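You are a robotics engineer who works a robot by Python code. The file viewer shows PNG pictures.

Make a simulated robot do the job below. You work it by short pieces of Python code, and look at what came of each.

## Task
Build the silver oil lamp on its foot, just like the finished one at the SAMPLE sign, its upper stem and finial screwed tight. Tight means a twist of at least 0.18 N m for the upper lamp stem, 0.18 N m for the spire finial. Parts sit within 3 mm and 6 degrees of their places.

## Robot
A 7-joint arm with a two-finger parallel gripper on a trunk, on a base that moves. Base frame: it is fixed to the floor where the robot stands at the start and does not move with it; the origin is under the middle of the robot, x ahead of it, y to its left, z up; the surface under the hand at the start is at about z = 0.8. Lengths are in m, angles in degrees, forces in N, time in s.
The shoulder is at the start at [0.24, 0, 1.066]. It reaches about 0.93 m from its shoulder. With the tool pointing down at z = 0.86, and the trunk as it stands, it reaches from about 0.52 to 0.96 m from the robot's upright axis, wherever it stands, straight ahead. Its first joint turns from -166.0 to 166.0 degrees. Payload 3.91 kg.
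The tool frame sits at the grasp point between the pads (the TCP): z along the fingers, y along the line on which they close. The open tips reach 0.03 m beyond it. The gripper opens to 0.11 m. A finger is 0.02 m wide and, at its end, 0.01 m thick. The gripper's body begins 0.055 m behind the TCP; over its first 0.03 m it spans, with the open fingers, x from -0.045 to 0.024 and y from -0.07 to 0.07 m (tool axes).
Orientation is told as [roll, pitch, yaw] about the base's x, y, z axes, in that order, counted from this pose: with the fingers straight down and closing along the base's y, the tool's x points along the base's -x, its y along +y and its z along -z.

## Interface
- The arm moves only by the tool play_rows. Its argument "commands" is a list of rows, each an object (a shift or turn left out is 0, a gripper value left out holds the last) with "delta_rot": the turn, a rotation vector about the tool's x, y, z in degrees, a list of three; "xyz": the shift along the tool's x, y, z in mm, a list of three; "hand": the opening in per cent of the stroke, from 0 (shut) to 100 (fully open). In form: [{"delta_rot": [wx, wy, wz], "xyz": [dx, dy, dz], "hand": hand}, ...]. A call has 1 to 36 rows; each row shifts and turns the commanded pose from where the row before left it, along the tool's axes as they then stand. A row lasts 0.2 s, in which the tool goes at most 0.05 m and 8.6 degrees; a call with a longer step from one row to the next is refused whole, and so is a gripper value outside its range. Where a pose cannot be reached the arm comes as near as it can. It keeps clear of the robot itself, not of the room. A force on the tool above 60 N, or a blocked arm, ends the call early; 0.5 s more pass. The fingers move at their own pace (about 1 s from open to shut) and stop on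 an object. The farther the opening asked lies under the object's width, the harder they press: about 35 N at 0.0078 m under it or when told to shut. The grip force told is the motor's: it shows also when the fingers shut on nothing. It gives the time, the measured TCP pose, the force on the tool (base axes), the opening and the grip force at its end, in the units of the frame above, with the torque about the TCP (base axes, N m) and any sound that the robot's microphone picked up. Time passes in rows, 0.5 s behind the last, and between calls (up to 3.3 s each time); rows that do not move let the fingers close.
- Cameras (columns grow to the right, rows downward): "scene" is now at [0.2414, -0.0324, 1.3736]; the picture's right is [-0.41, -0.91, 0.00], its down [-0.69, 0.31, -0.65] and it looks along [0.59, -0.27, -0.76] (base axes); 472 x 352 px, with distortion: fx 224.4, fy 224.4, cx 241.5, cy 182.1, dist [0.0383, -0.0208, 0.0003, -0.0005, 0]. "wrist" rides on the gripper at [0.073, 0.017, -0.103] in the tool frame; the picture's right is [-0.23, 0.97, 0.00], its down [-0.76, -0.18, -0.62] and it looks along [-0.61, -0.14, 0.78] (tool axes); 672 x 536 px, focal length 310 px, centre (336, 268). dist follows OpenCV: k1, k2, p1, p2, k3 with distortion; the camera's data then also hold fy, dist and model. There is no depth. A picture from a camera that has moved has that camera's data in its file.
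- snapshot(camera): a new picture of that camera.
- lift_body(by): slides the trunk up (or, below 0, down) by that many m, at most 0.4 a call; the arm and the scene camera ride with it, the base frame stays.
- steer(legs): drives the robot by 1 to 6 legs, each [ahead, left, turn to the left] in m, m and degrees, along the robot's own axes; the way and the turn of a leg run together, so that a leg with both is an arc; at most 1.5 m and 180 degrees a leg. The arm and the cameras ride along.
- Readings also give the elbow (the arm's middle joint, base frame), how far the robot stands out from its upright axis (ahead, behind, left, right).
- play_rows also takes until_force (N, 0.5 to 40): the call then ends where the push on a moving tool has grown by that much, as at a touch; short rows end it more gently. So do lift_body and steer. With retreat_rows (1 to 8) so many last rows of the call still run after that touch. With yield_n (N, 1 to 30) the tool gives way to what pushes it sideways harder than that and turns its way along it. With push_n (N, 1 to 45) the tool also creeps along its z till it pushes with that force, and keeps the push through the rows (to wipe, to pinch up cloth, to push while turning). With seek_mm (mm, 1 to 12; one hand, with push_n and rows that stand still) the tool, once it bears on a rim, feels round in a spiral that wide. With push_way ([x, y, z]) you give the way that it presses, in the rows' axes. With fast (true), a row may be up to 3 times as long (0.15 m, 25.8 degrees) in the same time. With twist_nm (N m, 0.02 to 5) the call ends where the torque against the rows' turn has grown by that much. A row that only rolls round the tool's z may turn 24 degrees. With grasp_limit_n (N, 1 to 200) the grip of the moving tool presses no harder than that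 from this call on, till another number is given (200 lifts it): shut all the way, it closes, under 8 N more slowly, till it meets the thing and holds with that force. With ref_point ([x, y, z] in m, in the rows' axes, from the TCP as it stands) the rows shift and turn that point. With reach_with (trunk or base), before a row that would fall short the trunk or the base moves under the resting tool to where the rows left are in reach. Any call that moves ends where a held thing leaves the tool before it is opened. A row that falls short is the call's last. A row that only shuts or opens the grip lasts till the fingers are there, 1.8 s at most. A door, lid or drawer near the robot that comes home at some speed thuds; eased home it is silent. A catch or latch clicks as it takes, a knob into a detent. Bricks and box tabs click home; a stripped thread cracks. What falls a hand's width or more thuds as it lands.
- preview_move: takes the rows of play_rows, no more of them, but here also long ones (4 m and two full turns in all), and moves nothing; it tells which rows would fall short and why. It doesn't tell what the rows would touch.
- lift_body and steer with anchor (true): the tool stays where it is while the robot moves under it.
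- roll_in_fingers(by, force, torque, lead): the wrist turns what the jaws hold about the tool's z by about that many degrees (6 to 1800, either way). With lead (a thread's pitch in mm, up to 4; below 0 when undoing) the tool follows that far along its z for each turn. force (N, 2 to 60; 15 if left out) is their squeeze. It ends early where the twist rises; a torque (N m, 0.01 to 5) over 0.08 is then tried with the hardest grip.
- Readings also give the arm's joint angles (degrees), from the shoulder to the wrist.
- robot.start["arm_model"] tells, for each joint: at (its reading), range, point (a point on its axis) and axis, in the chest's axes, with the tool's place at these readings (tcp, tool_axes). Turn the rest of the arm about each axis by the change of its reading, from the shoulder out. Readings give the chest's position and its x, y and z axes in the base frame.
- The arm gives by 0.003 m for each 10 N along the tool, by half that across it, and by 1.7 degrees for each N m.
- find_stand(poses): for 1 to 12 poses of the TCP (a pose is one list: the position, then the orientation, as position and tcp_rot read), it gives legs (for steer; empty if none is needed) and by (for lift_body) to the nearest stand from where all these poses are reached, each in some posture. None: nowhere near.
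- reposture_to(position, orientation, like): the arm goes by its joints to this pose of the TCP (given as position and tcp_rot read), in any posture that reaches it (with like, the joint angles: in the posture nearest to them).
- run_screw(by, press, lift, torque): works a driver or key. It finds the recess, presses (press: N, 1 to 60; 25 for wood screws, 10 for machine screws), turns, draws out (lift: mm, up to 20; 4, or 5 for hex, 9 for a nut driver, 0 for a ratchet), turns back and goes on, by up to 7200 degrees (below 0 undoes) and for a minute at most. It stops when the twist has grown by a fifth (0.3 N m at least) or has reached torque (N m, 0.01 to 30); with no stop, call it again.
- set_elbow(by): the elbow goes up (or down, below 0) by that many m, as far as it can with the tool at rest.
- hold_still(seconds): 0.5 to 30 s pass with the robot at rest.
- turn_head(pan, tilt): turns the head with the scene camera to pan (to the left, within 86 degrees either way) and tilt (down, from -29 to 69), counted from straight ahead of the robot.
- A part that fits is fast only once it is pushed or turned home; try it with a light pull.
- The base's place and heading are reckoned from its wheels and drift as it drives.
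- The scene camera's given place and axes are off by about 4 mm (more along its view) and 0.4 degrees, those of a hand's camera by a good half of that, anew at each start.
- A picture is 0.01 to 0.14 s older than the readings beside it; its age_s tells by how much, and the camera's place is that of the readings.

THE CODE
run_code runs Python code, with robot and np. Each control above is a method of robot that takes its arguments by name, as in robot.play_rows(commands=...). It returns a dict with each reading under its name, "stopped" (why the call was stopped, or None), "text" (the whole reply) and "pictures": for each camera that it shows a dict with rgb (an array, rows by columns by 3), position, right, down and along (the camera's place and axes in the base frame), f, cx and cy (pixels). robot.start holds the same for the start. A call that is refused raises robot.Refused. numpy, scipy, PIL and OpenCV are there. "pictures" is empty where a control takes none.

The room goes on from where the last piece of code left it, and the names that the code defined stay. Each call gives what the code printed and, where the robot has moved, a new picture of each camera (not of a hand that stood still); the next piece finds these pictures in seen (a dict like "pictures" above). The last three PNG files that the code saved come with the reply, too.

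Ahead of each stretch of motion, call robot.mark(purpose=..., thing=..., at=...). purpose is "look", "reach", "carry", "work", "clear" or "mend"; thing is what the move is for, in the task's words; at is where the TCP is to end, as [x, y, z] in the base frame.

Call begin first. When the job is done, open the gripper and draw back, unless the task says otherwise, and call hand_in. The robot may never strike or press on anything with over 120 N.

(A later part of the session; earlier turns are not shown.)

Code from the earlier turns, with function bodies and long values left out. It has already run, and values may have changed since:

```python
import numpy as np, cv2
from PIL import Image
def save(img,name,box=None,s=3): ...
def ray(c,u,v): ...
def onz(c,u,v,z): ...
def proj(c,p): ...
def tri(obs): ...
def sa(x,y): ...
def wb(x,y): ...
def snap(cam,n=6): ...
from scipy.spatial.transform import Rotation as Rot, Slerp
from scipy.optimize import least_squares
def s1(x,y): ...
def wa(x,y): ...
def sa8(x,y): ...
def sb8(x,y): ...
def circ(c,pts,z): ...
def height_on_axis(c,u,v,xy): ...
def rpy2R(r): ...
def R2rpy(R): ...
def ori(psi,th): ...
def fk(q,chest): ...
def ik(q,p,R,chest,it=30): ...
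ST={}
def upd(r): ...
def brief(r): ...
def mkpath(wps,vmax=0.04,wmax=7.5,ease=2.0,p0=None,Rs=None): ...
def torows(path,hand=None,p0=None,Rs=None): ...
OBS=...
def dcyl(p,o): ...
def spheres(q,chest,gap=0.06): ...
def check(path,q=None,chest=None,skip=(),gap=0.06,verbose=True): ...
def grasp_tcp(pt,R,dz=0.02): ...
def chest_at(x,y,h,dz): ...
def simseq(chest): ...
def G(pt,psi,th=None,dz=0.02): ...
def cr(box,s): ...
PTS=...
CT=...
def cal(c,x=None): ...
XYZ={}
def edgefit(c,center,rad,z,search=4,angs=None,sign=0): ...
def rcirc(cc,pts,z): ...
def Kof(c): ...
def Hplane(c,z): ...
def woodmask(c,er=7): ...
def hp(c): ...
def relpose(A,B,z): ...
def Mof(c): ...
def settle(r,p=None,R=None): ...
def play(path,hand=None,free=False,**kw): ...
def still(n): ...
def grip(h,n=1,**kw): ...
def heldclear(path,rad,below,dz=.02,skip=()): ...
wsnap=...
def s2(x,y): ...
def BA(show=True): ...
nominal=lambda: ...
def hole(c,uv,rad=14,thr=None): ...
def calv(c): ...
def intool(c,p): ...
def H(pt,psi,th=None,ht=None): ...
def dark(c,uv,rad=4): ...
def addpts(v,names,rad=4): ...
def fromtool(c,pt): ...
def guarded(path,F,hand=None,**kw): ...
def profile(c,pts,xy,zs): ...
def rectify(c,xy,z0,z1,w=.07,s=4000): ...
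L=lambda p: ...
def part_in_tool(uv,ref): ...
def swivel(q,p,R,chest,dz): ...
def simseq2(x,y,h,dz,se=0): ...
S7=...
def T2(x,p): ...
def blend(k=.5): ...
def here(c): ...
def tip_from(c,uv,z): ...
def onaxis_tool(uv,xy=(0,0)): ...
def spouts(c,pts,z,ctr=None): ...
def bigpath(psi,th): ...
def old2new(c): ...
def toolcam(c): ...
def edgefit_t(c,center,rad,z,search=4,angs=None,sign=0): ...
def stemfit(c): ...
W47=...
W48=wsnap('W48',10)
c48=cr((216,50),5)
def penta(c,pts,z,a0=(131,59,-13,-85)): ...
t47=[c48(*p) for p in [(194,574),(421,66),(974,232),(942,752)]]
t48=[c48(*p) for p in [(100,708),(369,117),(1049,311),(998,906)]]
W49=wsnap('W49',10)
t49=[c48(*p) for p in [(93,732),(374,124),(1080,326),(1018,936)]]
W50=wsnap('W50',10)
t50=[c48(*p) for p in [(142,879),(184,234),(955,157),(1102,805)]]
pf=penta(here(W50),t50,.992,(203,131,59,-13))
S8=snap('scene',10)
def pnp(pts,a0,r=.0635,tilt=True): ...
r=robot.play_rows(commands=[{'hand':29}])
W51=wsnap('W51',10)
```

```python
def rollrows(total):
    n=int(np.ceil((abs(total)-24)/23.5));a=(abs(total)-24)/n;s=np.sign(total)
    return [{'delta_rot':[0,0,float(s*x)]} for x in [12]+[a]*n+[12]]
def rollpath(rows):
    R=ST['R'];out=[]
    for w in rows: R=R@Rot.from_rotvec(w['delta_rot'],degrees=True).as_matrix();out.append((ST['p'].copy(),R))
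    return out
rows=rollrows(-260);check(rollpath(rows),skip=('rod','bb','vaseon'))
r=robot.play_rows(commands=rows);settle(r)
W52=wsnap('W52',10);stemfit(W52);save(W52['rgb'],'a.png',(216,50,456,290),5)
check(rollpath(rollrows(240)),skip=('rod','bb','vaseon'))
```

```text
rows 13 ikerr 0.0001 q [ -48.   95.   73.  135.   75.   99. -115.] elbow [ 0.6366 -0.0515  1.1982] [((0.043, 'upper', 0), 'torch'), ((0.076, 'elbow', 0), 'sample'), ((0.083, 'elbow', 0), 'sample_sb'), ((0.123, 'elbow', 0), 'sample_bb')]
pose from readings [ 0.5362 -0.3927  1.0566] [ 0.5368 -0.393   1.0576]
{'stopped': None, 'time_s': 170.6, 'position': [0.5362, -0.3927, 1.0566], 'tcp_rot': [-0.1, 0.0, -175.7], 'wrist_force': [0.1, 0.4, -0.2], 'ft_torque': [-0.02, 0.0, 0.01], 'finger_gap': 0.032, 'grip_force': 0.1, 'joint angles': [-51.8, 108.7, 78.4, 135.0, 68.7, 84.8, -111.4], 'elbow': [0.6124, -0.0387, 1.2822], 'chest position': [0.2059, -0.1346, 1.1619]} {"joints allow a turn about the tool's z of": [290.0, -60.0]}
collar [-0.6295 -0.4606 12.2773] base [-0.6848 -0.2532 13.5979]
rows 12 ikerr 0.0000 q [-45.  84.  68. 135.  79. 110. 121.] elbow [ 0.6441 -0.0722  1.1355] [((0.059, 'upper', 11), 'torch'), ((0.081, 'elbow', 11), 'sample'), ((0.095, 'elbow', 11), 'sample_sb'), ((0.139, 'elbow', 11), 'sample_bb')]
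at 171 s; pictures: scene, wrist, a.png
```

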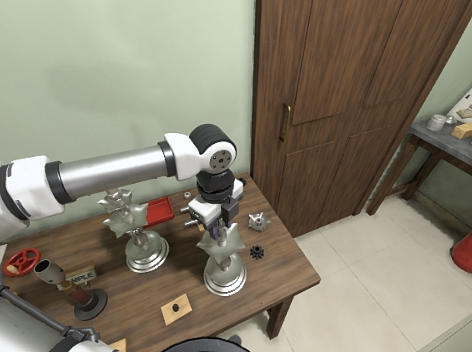

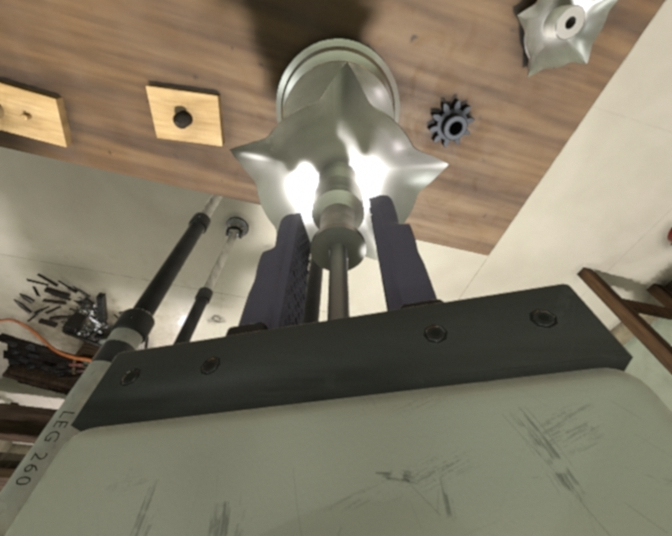

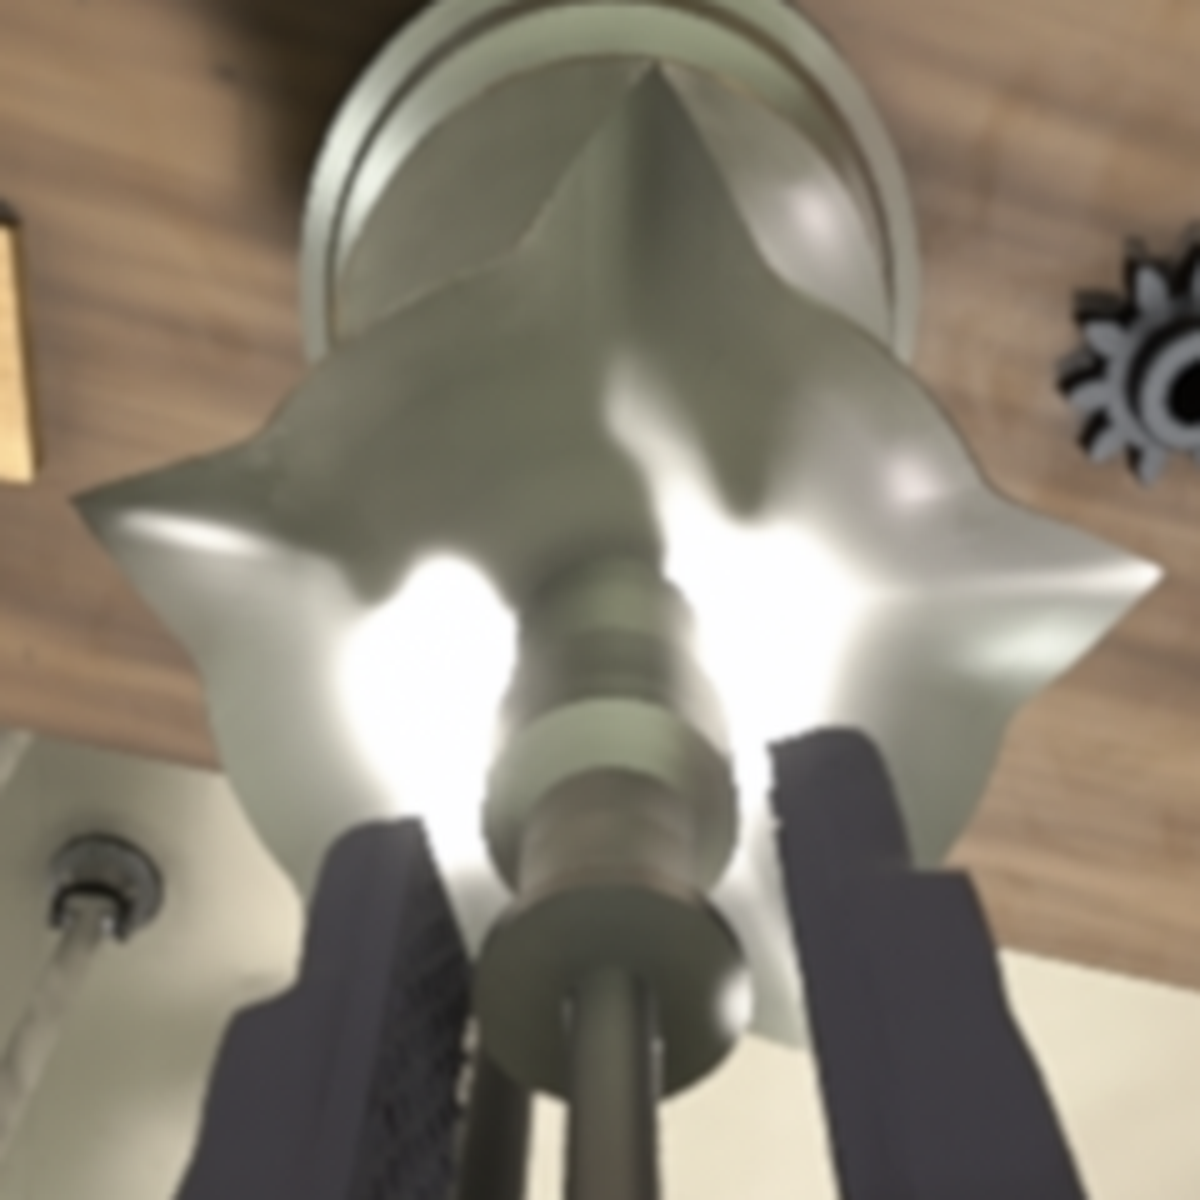

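```python
def stroke(deg=230,F=12,tw=.1):
    r=robot.play_rows(commands=[{'hand':0}],grasp_limit_n=F);settle(r)
    r=robot.play_rows(commands=rollrows(deg),push_n=2,twist_nm=tw);settle(r);return r
r=stroke()
W53=wsnap('W53',10);stemfit(W53);save(W53['rgb'],'a.png',(216,50,456,290),5)
```

```text
pose from readings [ 0.5367 -0.3927  1.0564] [ 0.5372 -0.3929  1.0574]
{'stopped': None, 'time_s': 171.9, 'position': [0.5367, -0.3927, 1.0564], 'tcp_rot': [-0.1, 0.1, -175.7], 'wrist_force': [0.3, 0.7, 0.0], 'ft_torque': [-0.02, -0.02, 0.04], 'finger_gap': 0.0233, 'grip_force': 9.9, 'joint angles': [-51.8, 108.7, 78.5, 135.0, 68.8, 84.8, -111.5], 'elbow': [0.6124, -0.0387, 1.2822], 'chest position': [0.2061, -0.1345, 1.1618]} {'mean force': [0.03, 0.16, -0.01], "joints allow a turn about the tool's z of": [290.0, -60.0]}
pose from readings [ 0.5369 -0.393   1.0567] [ 0.5373 -0.3921  1.0565]
{'stopped': None, 'time_s': 174.8, 'position': [0.5369, -0.393, 1.0567], 'tcp_rot': [0.3, -0.2, -45.9], 'wrist_force': [4.6, -1.3, -0.8], 'ft_torque': [0.01, -0.06, 0.01], 'finger_gap': 0.0233, 'grip_force': 9.4, 'joint angles': [-44.8, 84.9, 69.0, 135.1, 78.8, 108.5, 111.8], 'elbow': [0.6404, -0.0691, 1.1454], 'chest position': [0.2063, -0.1345, 1.1618]} {"joints allow a turn about the tool's z of": [60.0, -290.0]}
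collar [-0.5032 -0.0949 12.9004] base [-2.0386 -0.6625 14.0717]
at 175 s; pictures: scene, wrist, a.png
```

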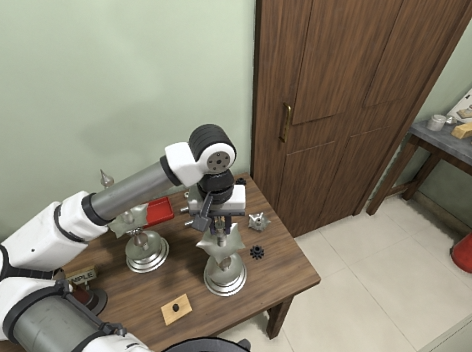

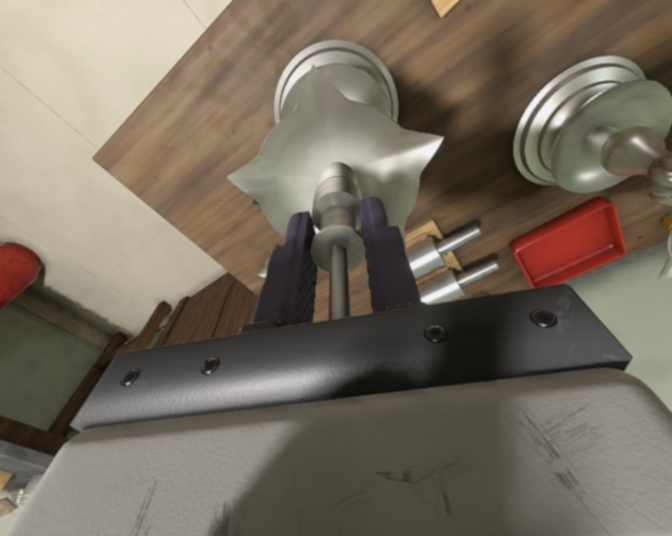

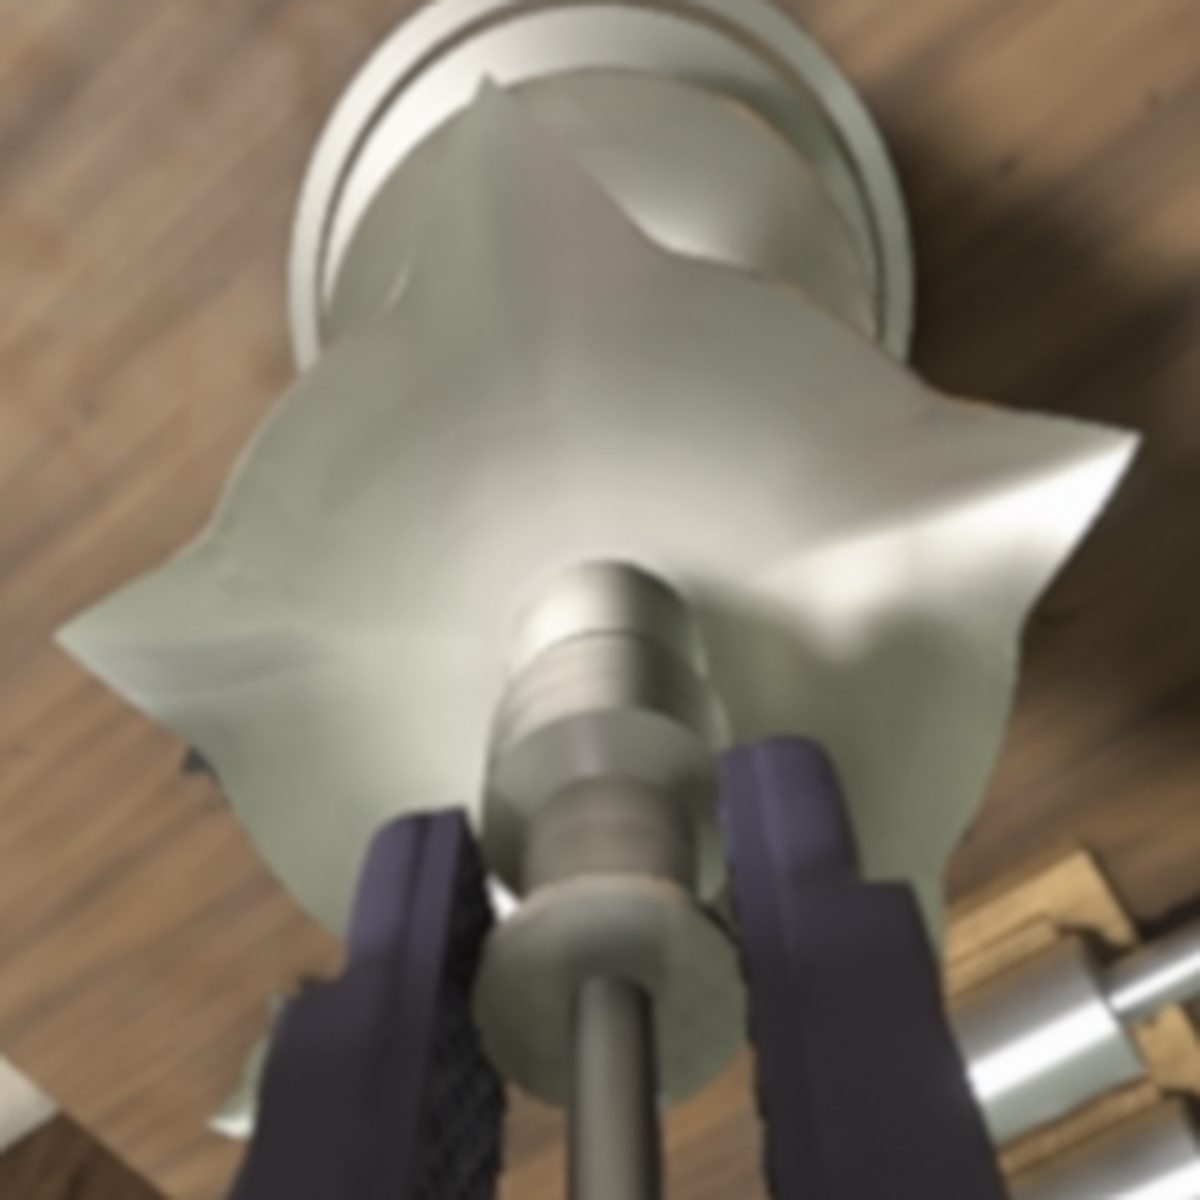

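```python
r=robot.play_rows(commands=[{'hand':29}]+rollrows(-200));settle(r)
W54=wsnap('W54',10);stemfit(W54)
r=robot.roll_in_fingers(by=1080,force=12,torque=.27,lead=1.25);settle(r);print(r['text'])
W55=wsnap('W55',10);stemfit(W55);save(W55['rgb'],'a.png',(216,50,456,290),5)
S8=snap('scene',10);save(S8['rgb'],'b.png',(190,200,260,300),10)
```

```text
pose from readings [ 0.5354 -0.3932  1.0554] [ 0.5359 -0.3929  1.0552]
{'stopped': None, 'time_s': 178.3, 'position': [0.5354, -0.3932, 1.0554], 'tcp_rot': [0.0, 0.1, 154.4], 'wrist_force': [-0.8, -0.4, -1.1], 'ft_torque': [0.02, -0.03, -0.01], 'finger_gap': 0.0325, 'grip_force': 0.1, 'joint angles': [-51.7, 108.5, 78.6, 135.1, 69.1, 84.7, -81.7], 'elbow': [0.6114, -0.041, 1.282], 'chest position': [0.2059, -0.1347, 1.162]} {"joints allow a turn about the tool's z of": [260.0, -90.0]}
collar [-0.67   -0.9693 12.5645] base [-1.4469 -1.2448 13.64  ]
pose from readings [ 0.5361 -0.3923  1.0529] [ 0.5376 -0.3918  1.0529]
{'stopped': 'the twist at the wrist rose to the torque asked for', 'time_s': 229.4, 'position': [0.5361, -0.3923, 1.0529], 'tcp_rot': [0.0, -1.1, 84.7], 'wrist_force': [-0.6, 0.5, 0.3], 'ft_torque': [0.0, 0.02, 0.02], 'finger_gap': 0.0371, 'grip_force': 0.0, 'joint angles': [-50.9, 108.0, 79.2, 134.8, 69.6, 85.9, -12.3], 'elbow': [0.613, -0.0448, 1.279], 'chest position': [0.2061, -0.1346, 1.162]} {'mean force': [0.22, 0.08, 0.01], 'fingers rolled': 968.0, 'strokes': 9}
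time_s: 229.4
position: [0.5361, -0.3923, 1.0529]
tcp_rot: [0.0, -1.1, 84.7]
wrist_force: [-0.6, 0.5, 0.3]
mean force: [0.22, 0.08, 0.01]
ft_torque: [0.0, 0.02, 0.02]
finger_gap: 0.0371
grip_force: 0.0
joint angles: [-50.9, 108.0, 79.2, 134.8, 69.6, 85.9, -12.3]
elbow: [0.613, -0.0448, 1.279]
trunk travel left (down, up): [-0.676, 0.006]
robot x, y, heading: [0.076, -0.0803, -22.9]
stands out: [0.608, 0.34, 0.34, 0.34]
chest position: [0.2061, -0.1346, 1.162]
chest axes: [[0.9202, -0.3915, 0.0], [0.3915, 0.9202, 0.0], [0.0, 0.0, 1.0]]
head pan, tilt: [-24.0, 43.9]
fingers rolled: 968.0
strokes: 9
stopped: the twist at the wrist rose to the torque asked for
collar [-0.8509 -0.1097 12.6917] base [-1.7746 -0.5581 13.9087]
at 229 s; pictures: scene, wrist, a.png, b.png
```

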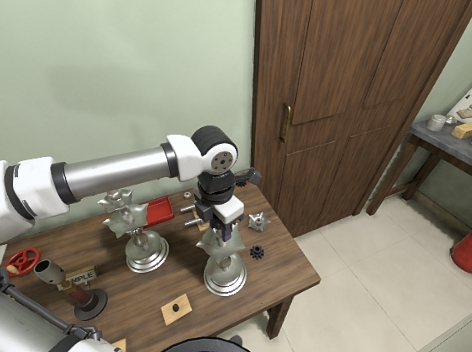

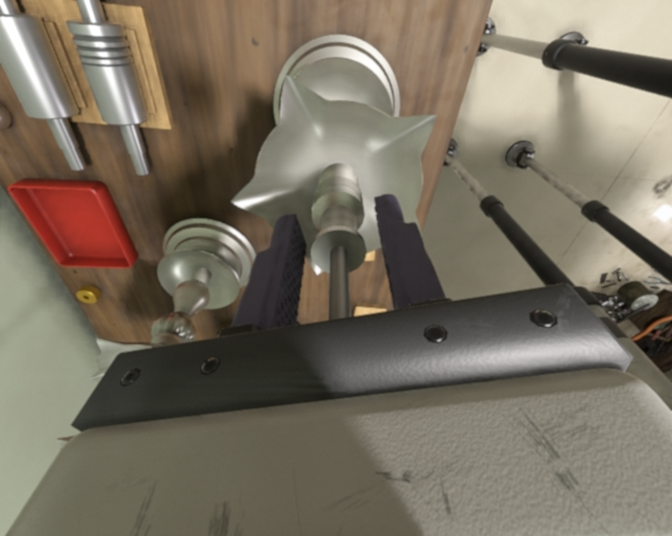

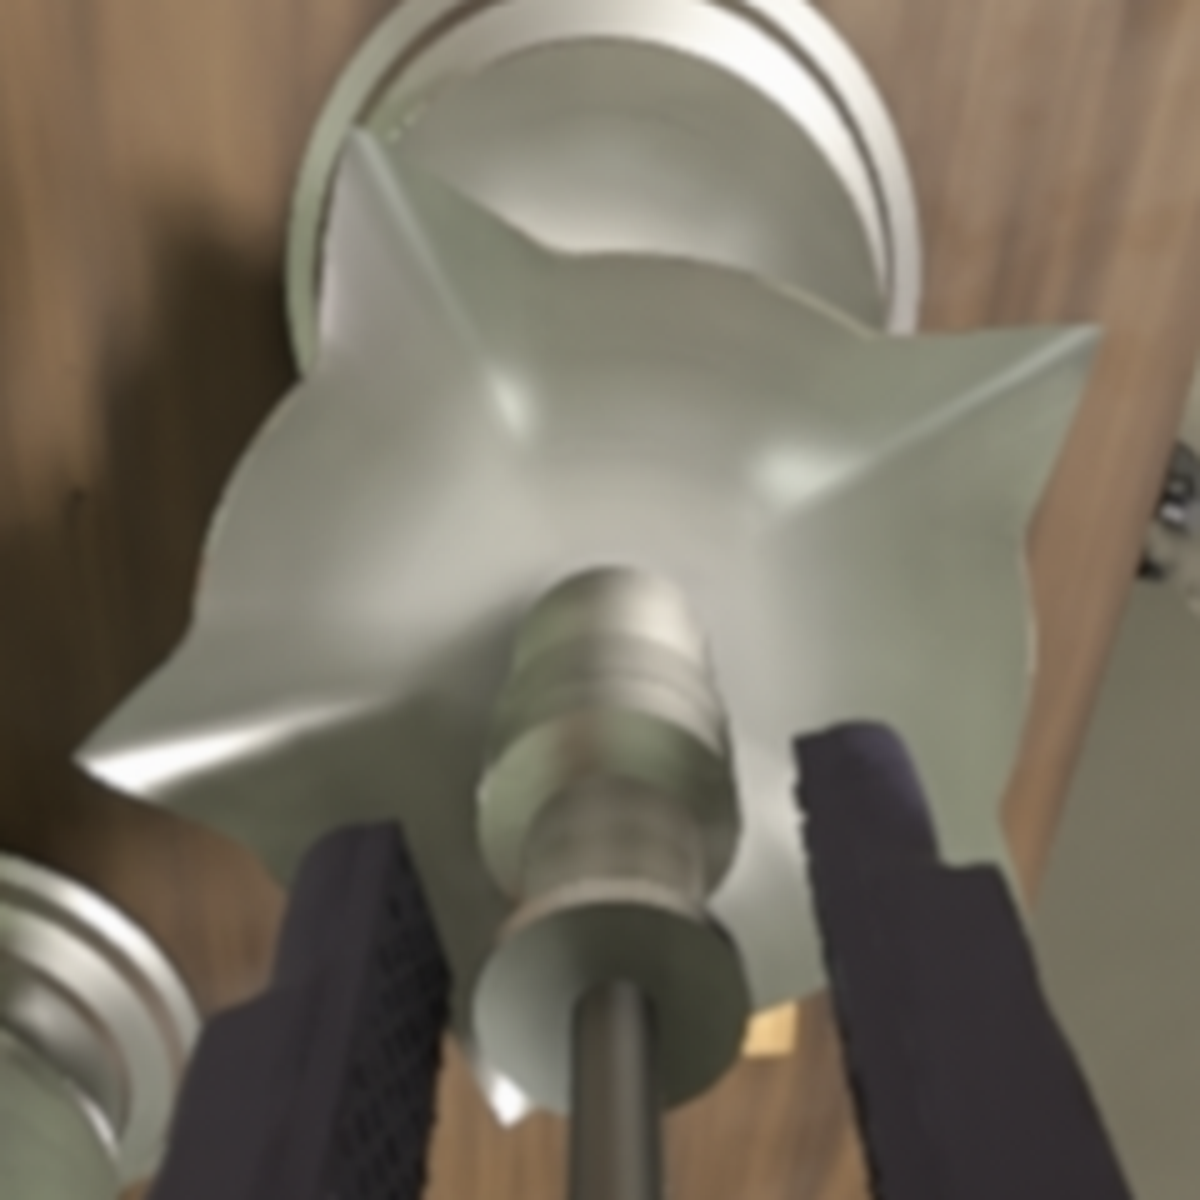

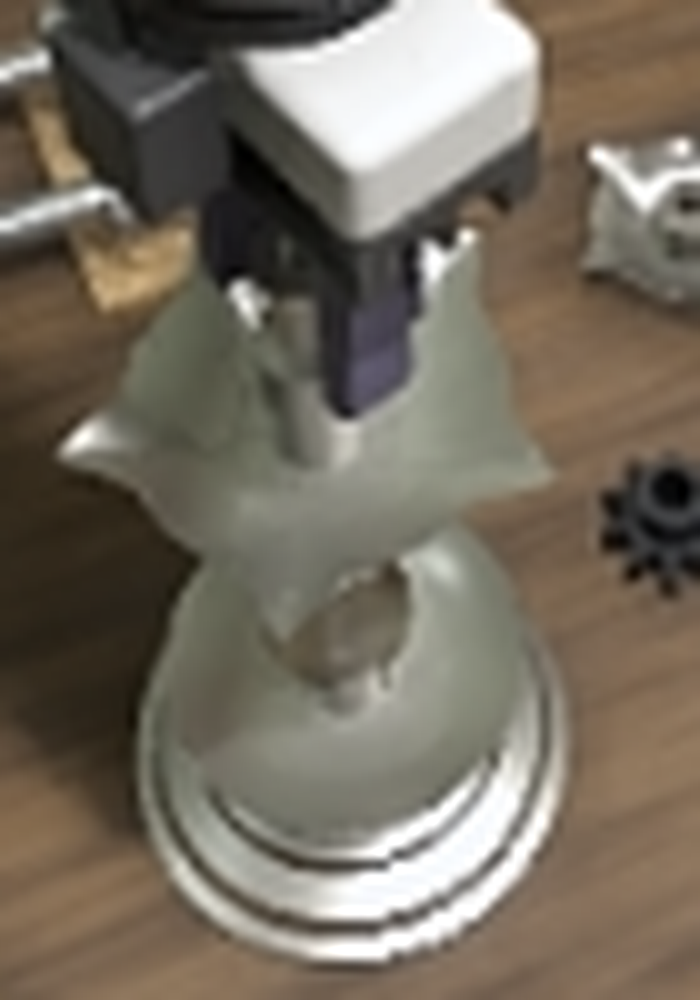

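```python
LX=np.array([.537,-.3925]);OBS['rod']=(*LX,.004,1.105);OBS['collar']=(*LX,.014,1.049);OBS['bb']=(*LX,.066,.995)
SB=np.array([.5820,-.6030,.8215]);print(XYZ['sbowl'])
t55=[c48(*p) for p in [(70,762),(354,121),(1108,324),(507,1128)]];print(penta(here(W55),t55,.992,(-13,-85,-157,59)))
for psi,th in ((-80,0),(-130,12),(-150,15)):
    print('--',psi,th)
    path=mkpath([(ST['p']+[0,-.004,.015],ori(-95,0)),(ST['p']+[.002,-.06,.035],ori(-95,0)),G([.575,-.58,1.03],psi,th),G([*SB[:2],.98],psi,th)],vmax=.034,wmax=6,ease=3)
    q=check(path[5:],gap=.037)
    for dz in (0,.1):
        q2=swivel(q,*path[-1],ST['chest'],dz) if dz else q
        check(mkpath([G([*SB[:2],.815],psi,th)],p0=path[-1][0],Rs=path[-1][1]),q2,gap=.03)
```

```text
[ 0.5827 -0.6035  0.8206]
(array([ 0.5363, -0.3915,  0.0638, -0.7566]), np.float64(1.024742974715366))
-- -80 0
rows 6 ikerr 0.0000 q [-16. 106.  97. 100.  75.  80. -25.] elbow [ 0.6392 -0.2494  1.2559] [((0.078, 'upper', 5), 'sample'), ((0.079, 'finger', 0), 'bb'), ((0.087, 'body', 0), 'rod'), ((0.108, 'finger', 0), 'collar')]
rows 6 ikerr 0.0000 q [-13.  93. 111.  97.  89.  69. -27.] elbow [ 0.6463 -0.2716  1.1701] [((0.037, 'upper', 5), 'sample'), ((0.04, 'elbow', 5), 'rod'), ((0.055, 'elbow', 5), 'sample_sb'), ((0.056, 'elbow', 5), 'collar')]
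rows 6 ikerr 0.0000 q [ -4. 109. 129.  97.  72.  51. -24.] elbow [ 0.6167 -0.316   1.2574] [((0.056, 'elbow', 5), 'rod'), ((0.072, 'body', 5), 'roll2'), ((0.09, 'fore', 5), 'bb'), ((0.092, 'fore', 5), 'collar')]
-- -130 12
rows 8 ikerr 0.0000 q [-23.  95.  88. 103.  79.  80.  28.] elbow [ 0.6568 -0.2083  1.1938] [((0.033, 'elbow', 7), 'sample'), ((0.062, 'body', 0), 'rod'), ((0.069, 'finger', 0), 'bb'), ((0.077, 'elbow', 7), 'sample_sb')]
rows 6 ikerr 0.0000 q [-22.  83. 103.  99.  93.  68.  29.] elbow [ 0.6537 -0.2159  1.1107] [((0.003, 'elbow', 5), 'sample_sb'), ((0.026, 'elbow', 2), 'sample'), ((0.037, 'fore', 5), 'bb'), ((0.039, 'elbow', 5), 'sample_bb')]
rows 6 ikerr 0.0000 q [-15. 101. 119.  99.  76.  50.  31.] elbow [ 0.6476 -0.2532  1.2111] [((0.043, 'elbow', 5), 'sample'), ((0.051, 'body', 2), 'bb'), ((0.063, 'elbow', 5), 'rod'), ((0.065, 'elbow', 5), 'sample_sb')]
-- -150 15
rows 12 ikerr 0.0000 q [-22.  91.  86.  99.  77.  84.  51.] elbow [ 0.6575 -0.214   1.1713] [((0.024, 'elbow', 11), 'sample'), ((0.055, 'body', 3), 'rod'), ((0.057, 'elbow', 11), 'sample_sb'), ((0.067, 'finger', 0), 'bb')]
rows 6 ikerr 0.0000 q [-22.  79.  99.  95.  89.  73.  54.] elbow [ 0.6497 -0.217   1.0888] [((-0.002, 'elbow', 5), 'sample_sb'), ((0.022, 'elbow', 1), 'sample'), ((0.023, 'elbow', 5), 'sample_bb'), ((0.035, 'elbow', 5), 'bb')]
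rows 6 ikerr 0.0000 q [-16.  96. 115.  95.  72.  56.  58.] elbow [ 0.6516 -0.2468  1.1855] [((0.032, 'elbow', 5), 'sample'), ((0.045, 'elbow', 5), 'sample_sb'), ((0.058, 'body', 2), 'bb'), ((0.067, 'elbow', 5), 'rod')]
at 229 s; pictures: none, as the robot has not moved
```

```python
psi,th=-70,0
path=mkpath([(ST['p']+[0,-.004,.015],ori(-95,0)),(ST['p']+[.002,-.06,.035],ori(-95,0)),G([.575,-.58,1.03],-73,th),G([*SB[:2],.95],psi,th)],vmax=.034,wmax=6,ease=3)
q=check(path[5:],gap=.037)
robot.mark(purpose="reach",thing="small oil bowl of the lamp",at=[*L(SB[:2]),.838])
r=play(path,hand={6:25});W56=wsnap('W56')
q=check(mkpath([G([*SB[:2],.815],psi,th)]),gap=.03)
check([G([*SB[:2],.815],psi,th)],swivel(q,*G([*SB[:2],.815],psi,th),ST['chest'],-.03),gap=.03)
```

```text
rows 7 ikerr 0.0000 q [-16. 105. 101. 100.  77.  77. -35.] elbow [ 0.6405 -0.2534  1.2473] [((0.072, 'upper', 6), 'sample'), ((0.081, 'finger', 0), 'bb'), ((0.089, 'body', 0), 'rod'), ((0.11, 'finger', 0), 'collar')]
reading-cmd [ 0.5 -2.  -0.5] cam-cmd [ 0.6 -1.8 -0.8] fk-cmd [ 1.7 -3.1  0.3] rot [0.09 0.24 0.19]
{'stopped': None, 'time_s': 232.2, 'position': [0.5825, -0.605, 0.9695], 'tcp_rot': [0.3, -0.3, 110.2], 'wrist_force': [0.6, -0.1, -0.5], 'ft_torque': [0.0, -0.03, 0.0], 'finger_gap': 0.027, 'grip_force': 0.1, 'joint angles': [-15.7, 101.7, 98.1, 99.5, 79.3, 80.2, -35.2], 'elbow': [0.6444, -0.2513, 1.2264], 'chest position': [0.2062, -0.1346, 1.162]} {"joints allow a turn about the tool's z of": [200.0, -140.0]}
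rows 5 ikerr 0.0000 q [-13.  92. 109.  97.  91.  71. -37.] elbow [ 0.6474 -0.2683  1.1606] [((0.035, 'upper', 3), 'sample'), ((0.04, 'elbow', 4), 'rod'), ((0.047, 'elbow', 4), 'sample_sb'), ((0.053, 'elbow', 4), 'collar')]
rows 1 ikerr 0.0001 q [-15.  86. 105.  97.  96.  76. -37.] elbow [ 0.6483 -0.2589  1.1299] [((0.026, 'upper', 0), 'sample_sb'), ((0.035, 'upper', 0), 'sample'), ((0.04, 'elbow', 0), 'rod'), ((0.042, 'elbow', 0), 'collar')]
at 232 s; pictures: scene, wrist
```

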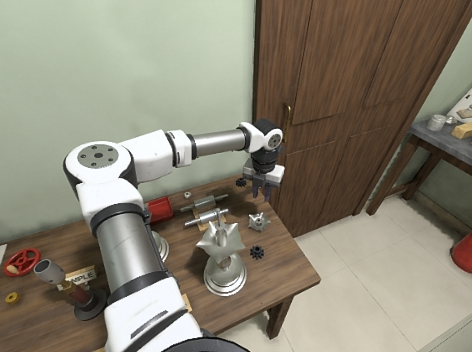

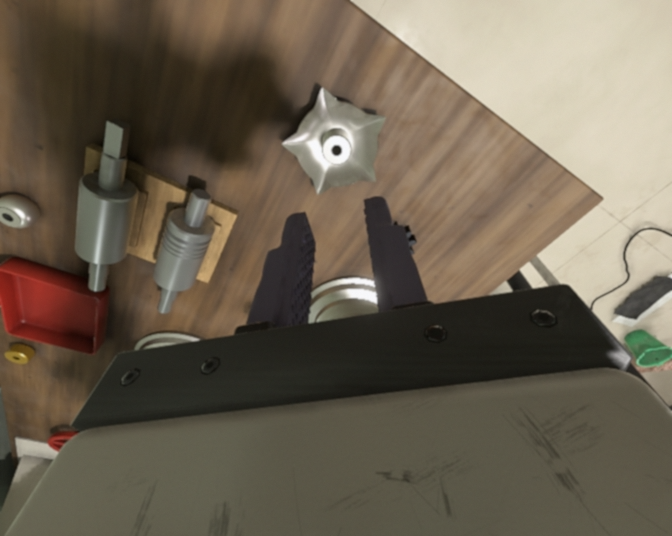

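```python
r=robot.set_elbow(by=.08);settle(r,ST['p'],ST['R']);blend(.7)
W56=wsnap('W56');uv=dark(W56,proj(cal(W56),SB)[0],4);PTS['sbowl']['W56']=uv;BA(['sbowl']);SB=XYZ['sbowl'].copy()
B=tip_from(W56,uv,SB[2]);print(B)
path=mkpath([G([*B[:2],.88],psi,th),G([*B[:2],.84],psi,th)],vmax=.028);check(path,gap=.027)
r=play(path);W57=wsnap('W57');save(W57['rgb'],'a.png',(216,100,456,340),5)
uv=dark(W57,proj(cal(W57),SB)[0],7);uv=hole(W57,uv,13)[0];print(uv,tip_from(W57,uv,SB[2]))
check([G([*B[:2],.815],psi,th)],gap=.027)
```

```text
reading-cmd [ 1.3 -2.1  0. ] cam-cmd [ 1.5 -1.6 -0.2] fk-cmd [ 1.6 -1.9  1. ] rot [-0.02  0.22  0.09]
{'stopped': None, 'time_s': 233.2, 'position': [0.5833, -0.6051, 0.97], 'tcp_rot': [0.2, -0.2, 110.2], 'wrist_force': [-0.4, 0.2, 0.0], 'ft_torque': [-0.04, -0.01, -0.03], 'finger_gap': 0.027, 'grip_force': 0.1, 'joint angles': [-11.4, 116.9, 112.7, 99.6, 64.5, 65.4, -30.2], 'elbow': [0.6115, -0.2692, 1.31], 'chest position': [0.206, -0.1333, 1.1608]} {}
w [-1.1761 -0.7698 -4.0672] [ 0.0965  0.0388 -0.1947] sd [0.2176 0.4056 0.6616] [0.0636 0.0539 0.0715]
s [-1.1966 -2.5831  0.4173] [ 0.1687 -0.3051 -0.3223] fing [0.0091 0.03   0.0009]
{'S0': [0.1, 0.1, -0.1], 'S1': [0.3, -0.2, 0.3], 'S2': [-0.1, 0.2, -0.1], 'S3': [0.1, 0.1, -0.0], 'S7': [-0.1, 0.0, 0.0], 'W0': [0.2, 0.2, 0.7], 'W1': [-0.4, -0.0, 0.4], 'W10': [0.4, 0.3, -0.2], 'W11': [0.1, 0.1, -0.3], 'W13': [-0.1, -0.1, 0.9], 'W15': [0.3, 0.3, -0.2], 'W18': [-0.5, -0.2, 0.1], 'W19': [-0.3, -0.2, 0.2], 'W2': [0.1, 0.1, 0.4], 'W21': [0.0, -0.3, 0.2], 'W22': [0.0, 0.2, 0.0], 'W23': [0.8, 0.0, -1.3], 'W27': [-0.6, -0.2, -0.1], 'W30': [0.5, 0.5, 0.2], 'W35': [0.1, -0.6, -0.4], 'W4': [-0.4, -0.2, -0.7], 'W42': [0.0, 0.1, -0.0], 'W5': [-0.3, -0.3, -0.5], 'W56': [-0.1, -0.4, -0.1], 'W6': [-0.0, -0.1, -0.2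], 'W8': [0.5, 0.5, 0.3], 'W9': [-1.1, -0.1, 0.2]}
sbowl [ 0.5826 -0.6029  0.8212] [0.4 0.6 0.8] {'S0': [0.0, 0.3], 'S3': [-0.1, 0.1], 'W9': [0.2, -0.0], 'W10': [0.0, 0.0], 'W11': [-0.0, 0.0], 'S7': [0.0, 0.2], 'W22': [0.2, 0.2], 'W13': [-0.2, -0.1], 'W21': [-0.2, -0.1], 'W56': [0.0, -0.1]}
[ 0.5825 -0.6022  0.8212]
rows 6 ikerr 0.0000 q [ -7. 109. 123.  98.  73.  56. -34.] elbow [ 0.623  -0.2986  1.2575] [((0.063, 'elbow', 5), 'rod'), ((0.09, 'body', 5), 'roll2'), ((0.094, 'upper', 5), 'sample'), ((0.096, 'body', 5), 'bb')]
reading-cmd [-1.4  1.6  0.5] cam-cmd [-0.5  2.1 -0.2] fk-cmd [-1.4  2.1 -0.1] rot [-0.03  0.33  0.13]
{'stopped': None, 'time_s': 234.9, 'position': [0.5811, -0.6006, 0.8605], 'tcp_rot': [0.3, -0.2, 110.2], 'wrist_force': [0.1, -0.1, 0.7], 'ft_torque': [-0.02, -0.01, 0.03], 'finger_gap': 0.027, 'grip_force': 0.0, 'joint angles': [-10.5, 102.7, 116.3, 98.5, 79.7, 62.5, -35.7], 'elbow': [0.6372, -0.2766, 1.2249], 'chest position': [0.2044, -0.133, 1.1611]} {"joints allow a turn about the tool's z of": [200.0, -150.0]}
[336.3643 209.2453] [ 0.5833 -0.6043  0.8212]
rows 1 ikerr 0.0000 q [ -9. 100. 118.  97.  82.  61. -36.] elbow [ 0.6357 -0.2875  1.2103] [((0.044, 'elbow', 0), 'rod'), ((0.058, 'upper', 0), 'sample'), ((0.072, 'elbow', 0), 'collar'), ((0.073, 'body', 0), 'roll2')]
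at 235 s; pictures: scene, wrist, a.png
```

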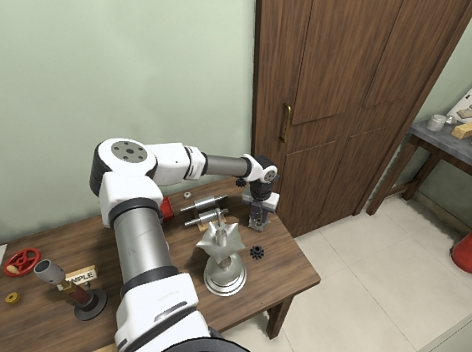

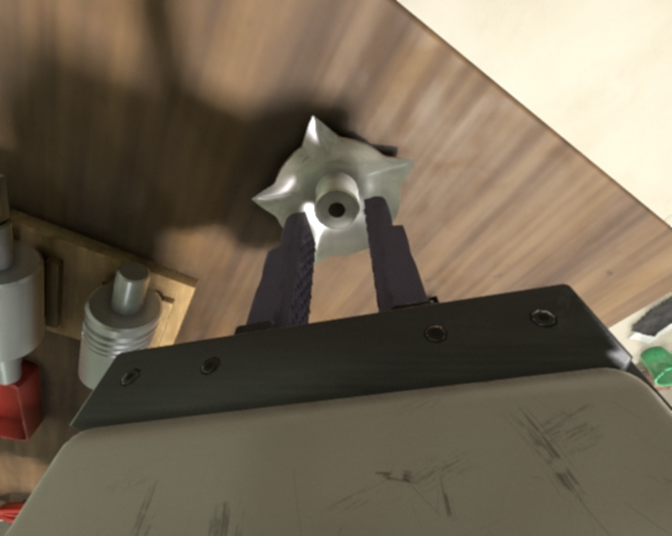

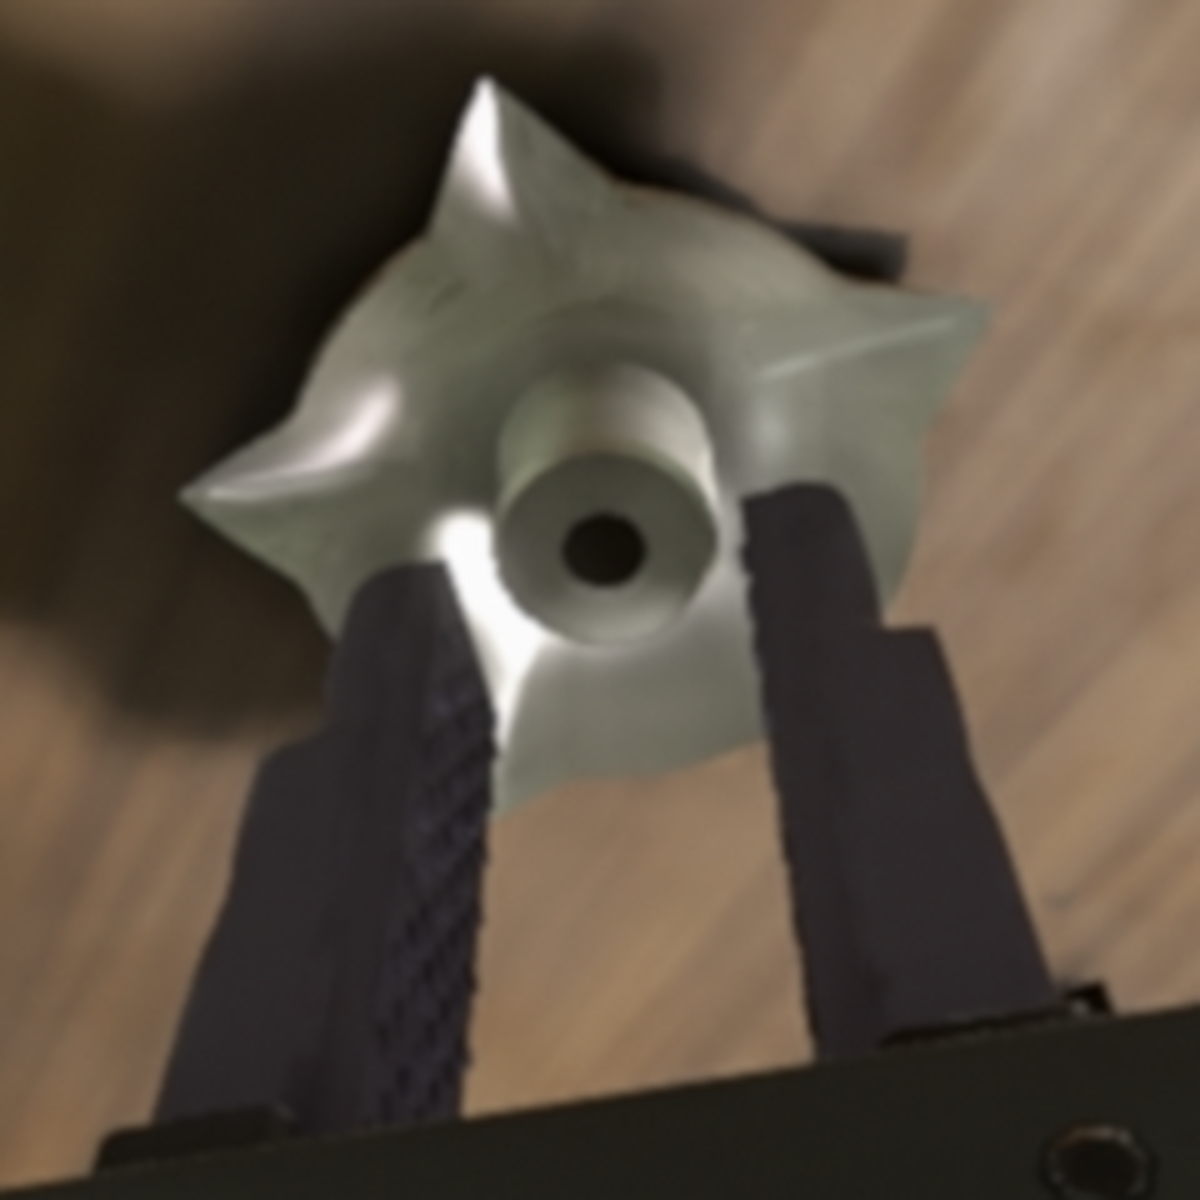

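```python
B=tip_from(W57,uv,SB[2]);B[:2]+=[-.0002,.0005]
zs=[.857,.853,.849,.846]+list(np.arange(.844,.8335,-.0015))
r=guarded([(np.r_[B[:2],z],ori(psi,0)) for z in zs],2)
print('tips',ST['pe'][2]-.0303)
W58=wsnap('W58');save(W58['rgb'],'a.png',(216,100,456,340),5)
uv=dark(W58,proj(cal(W58),SB)[0],8);uv=hole(W58,uv,14)[0];print(uv,ST['R'].T@(tip_from(W58,uv,SB[2])-ST['p'])*1e3)
```

```text
pose from readings [ 0.5822 -0.6025  0.8416] [ 0.5816 -0.6042  0.8415]
{'stopped': "stopped in row 9: the force on the tool changed by as much as was asked; the commanded pose now lies on the row's line, as far along as the tool got", 'time_s': 237.2, 'position': [0.5822, -0.6025, 0.8416], 'tcp_rot': [0.3, -0.2, 110.2], 'wrist_force': [0.1, -0.6, 0.4], 'ft_torque': [-0.01, 0.02, 0.01], 'finger_gap': 0.027, 'grip_force': 0.2, 'joint angles': [-9.4, 100.9, 117.7, 97.1, 81.1, 61.5, -35.9], 'elbow': [0.6381, -0.2878, 1.2106], 'chest position': [0.2044, -0.133, 1.1611]} {"joints allow a turn about the tool's z of": [200.0, -150.0], 'stopped in row 9': "the force on the tool changed by as much as was asked; the commanded pose now lies on the row's line, as far along as the tool got"}
tips 0.8112590403364673
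[336.3332 233.8183] [-0.9807 -0.8651 20.3534]
at 237 s; pictures: scene, wrist, a.png
```

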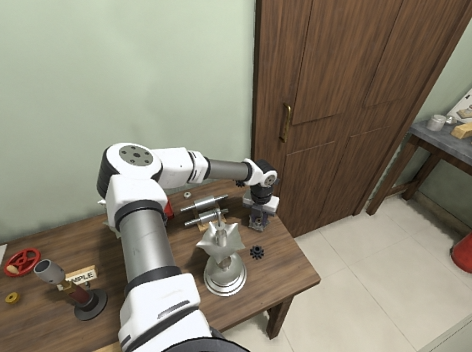

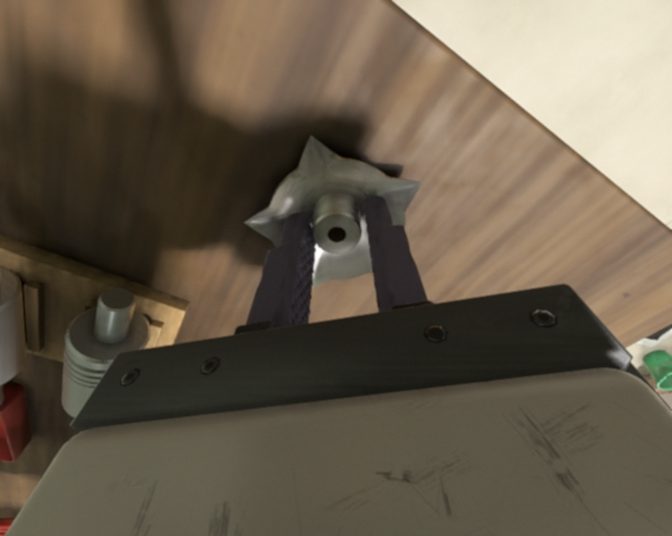

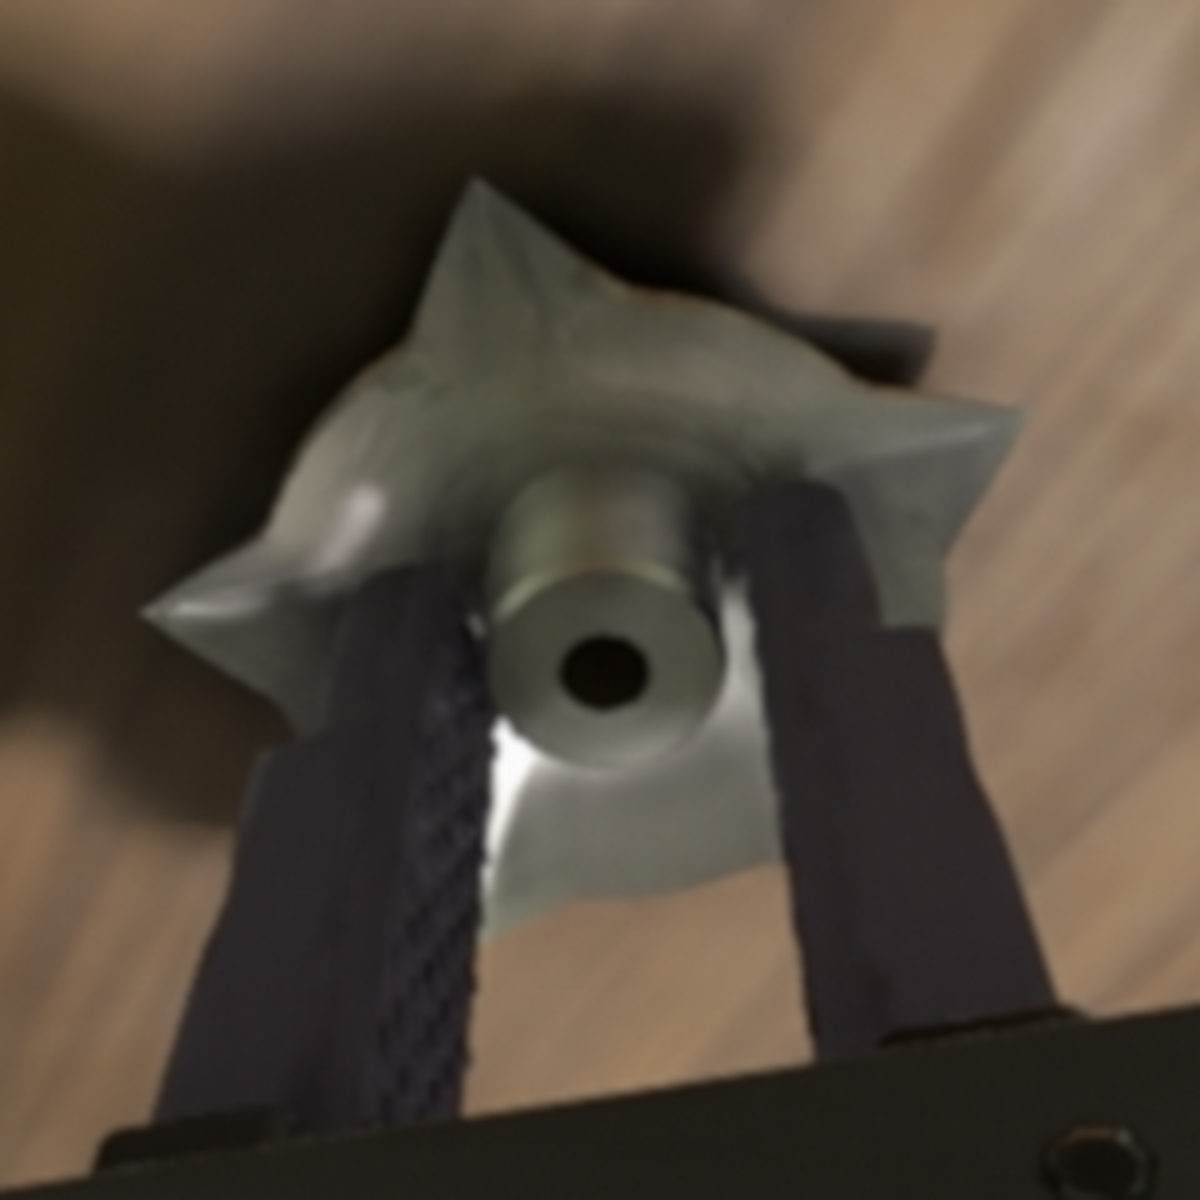

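```python
r=grip(0,n=3,grasp_limit_n=16)
W59=wsnap('W59');UP_T=ST['Re'].T@[0,0,1.];zg=ST['pe'][2];print(hole(W59,(338,233),14))
robot.mark(purpose="carry",thing="small oil bowl of the lamp",at=[.537,-.392,1.09])
path=mkpath([(ST['p']+[0,0,.015],ST['R'])],vmax=.01)
r=play(path+[path[-1]]*4)
W60=wsnap('W60');print(hole(W60,(338,233),14));save(W60['rgb'],'a.png',(216,100,456,340),5)
```

```text
reading-cmd [-0.9  1.3  0.1] cam-cmd [-1.5 -0.3  0.1] fk-cmd [-2.3  0.7 -0.3] rot [0.03 0.29 0.06]
{'stopped': None, 'time_s': 238.6, 'position': [0.5822, -0.6025, 0.8417], 'tcp_rot': [0.3, -0.2, 110.2], 'wrist_force': [0.8, 0.1, 0.3], 'ft_torque': [0.0, 0.0, -0.02], 'finger_gap': 0.023, 'grip_force': 13.3, 'joint angles': [-9.4, 100.9, 117.7, 97.1, 81.1, 61.5, -35.9], 'elbow': [0.6381, -0.2878, 1.2106], 'chest position': [0.2044, -0.1331, 1.1611]} {'mean force': [0.43, -0.01, 0.02], "joints allow a turn about the tool's z of": [200.0, -150.0]}
(array([338.3888, 233.4611]), np.float64(16.384751211529935))
reading-cmd [ 0.   1.5 -0.7] cam-cmd [1.4 1.3 0.1] fk-cmd [-1.1  1.4  0.3] rot [-0.05  0.29  0.07]
{'stopped': None, 'time_s': 240.2, 'position': [0.5831, -0.6023, 0.8559], 'tcp_rot': [0.3, -0.2, 110.2], 'wrist_force': [-0.8, -0.1, -0.2], 'ft_torque': [0.03, -0.02, 0.0], 'finger_gap': 0.023, 'grip_force': 12.5, 'joint angles': [-10.1, 102.3, 116.5, 97.8, 79.8, 62.5, -35.4], 'elbow': [0.6362, -0.2811, 1.2236], 'chest position': [0.2044, -0.1331, 1.1611]} {'mean force': [-0.27, -0.16, -0.91], "joints allow a turn about the tool's z of": [200.0, -150.0]}
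(array([338.3748, 233.4147]), np.float64(16.514731977925486))
at 240 s; pictures: scene, wrist, a.png
```

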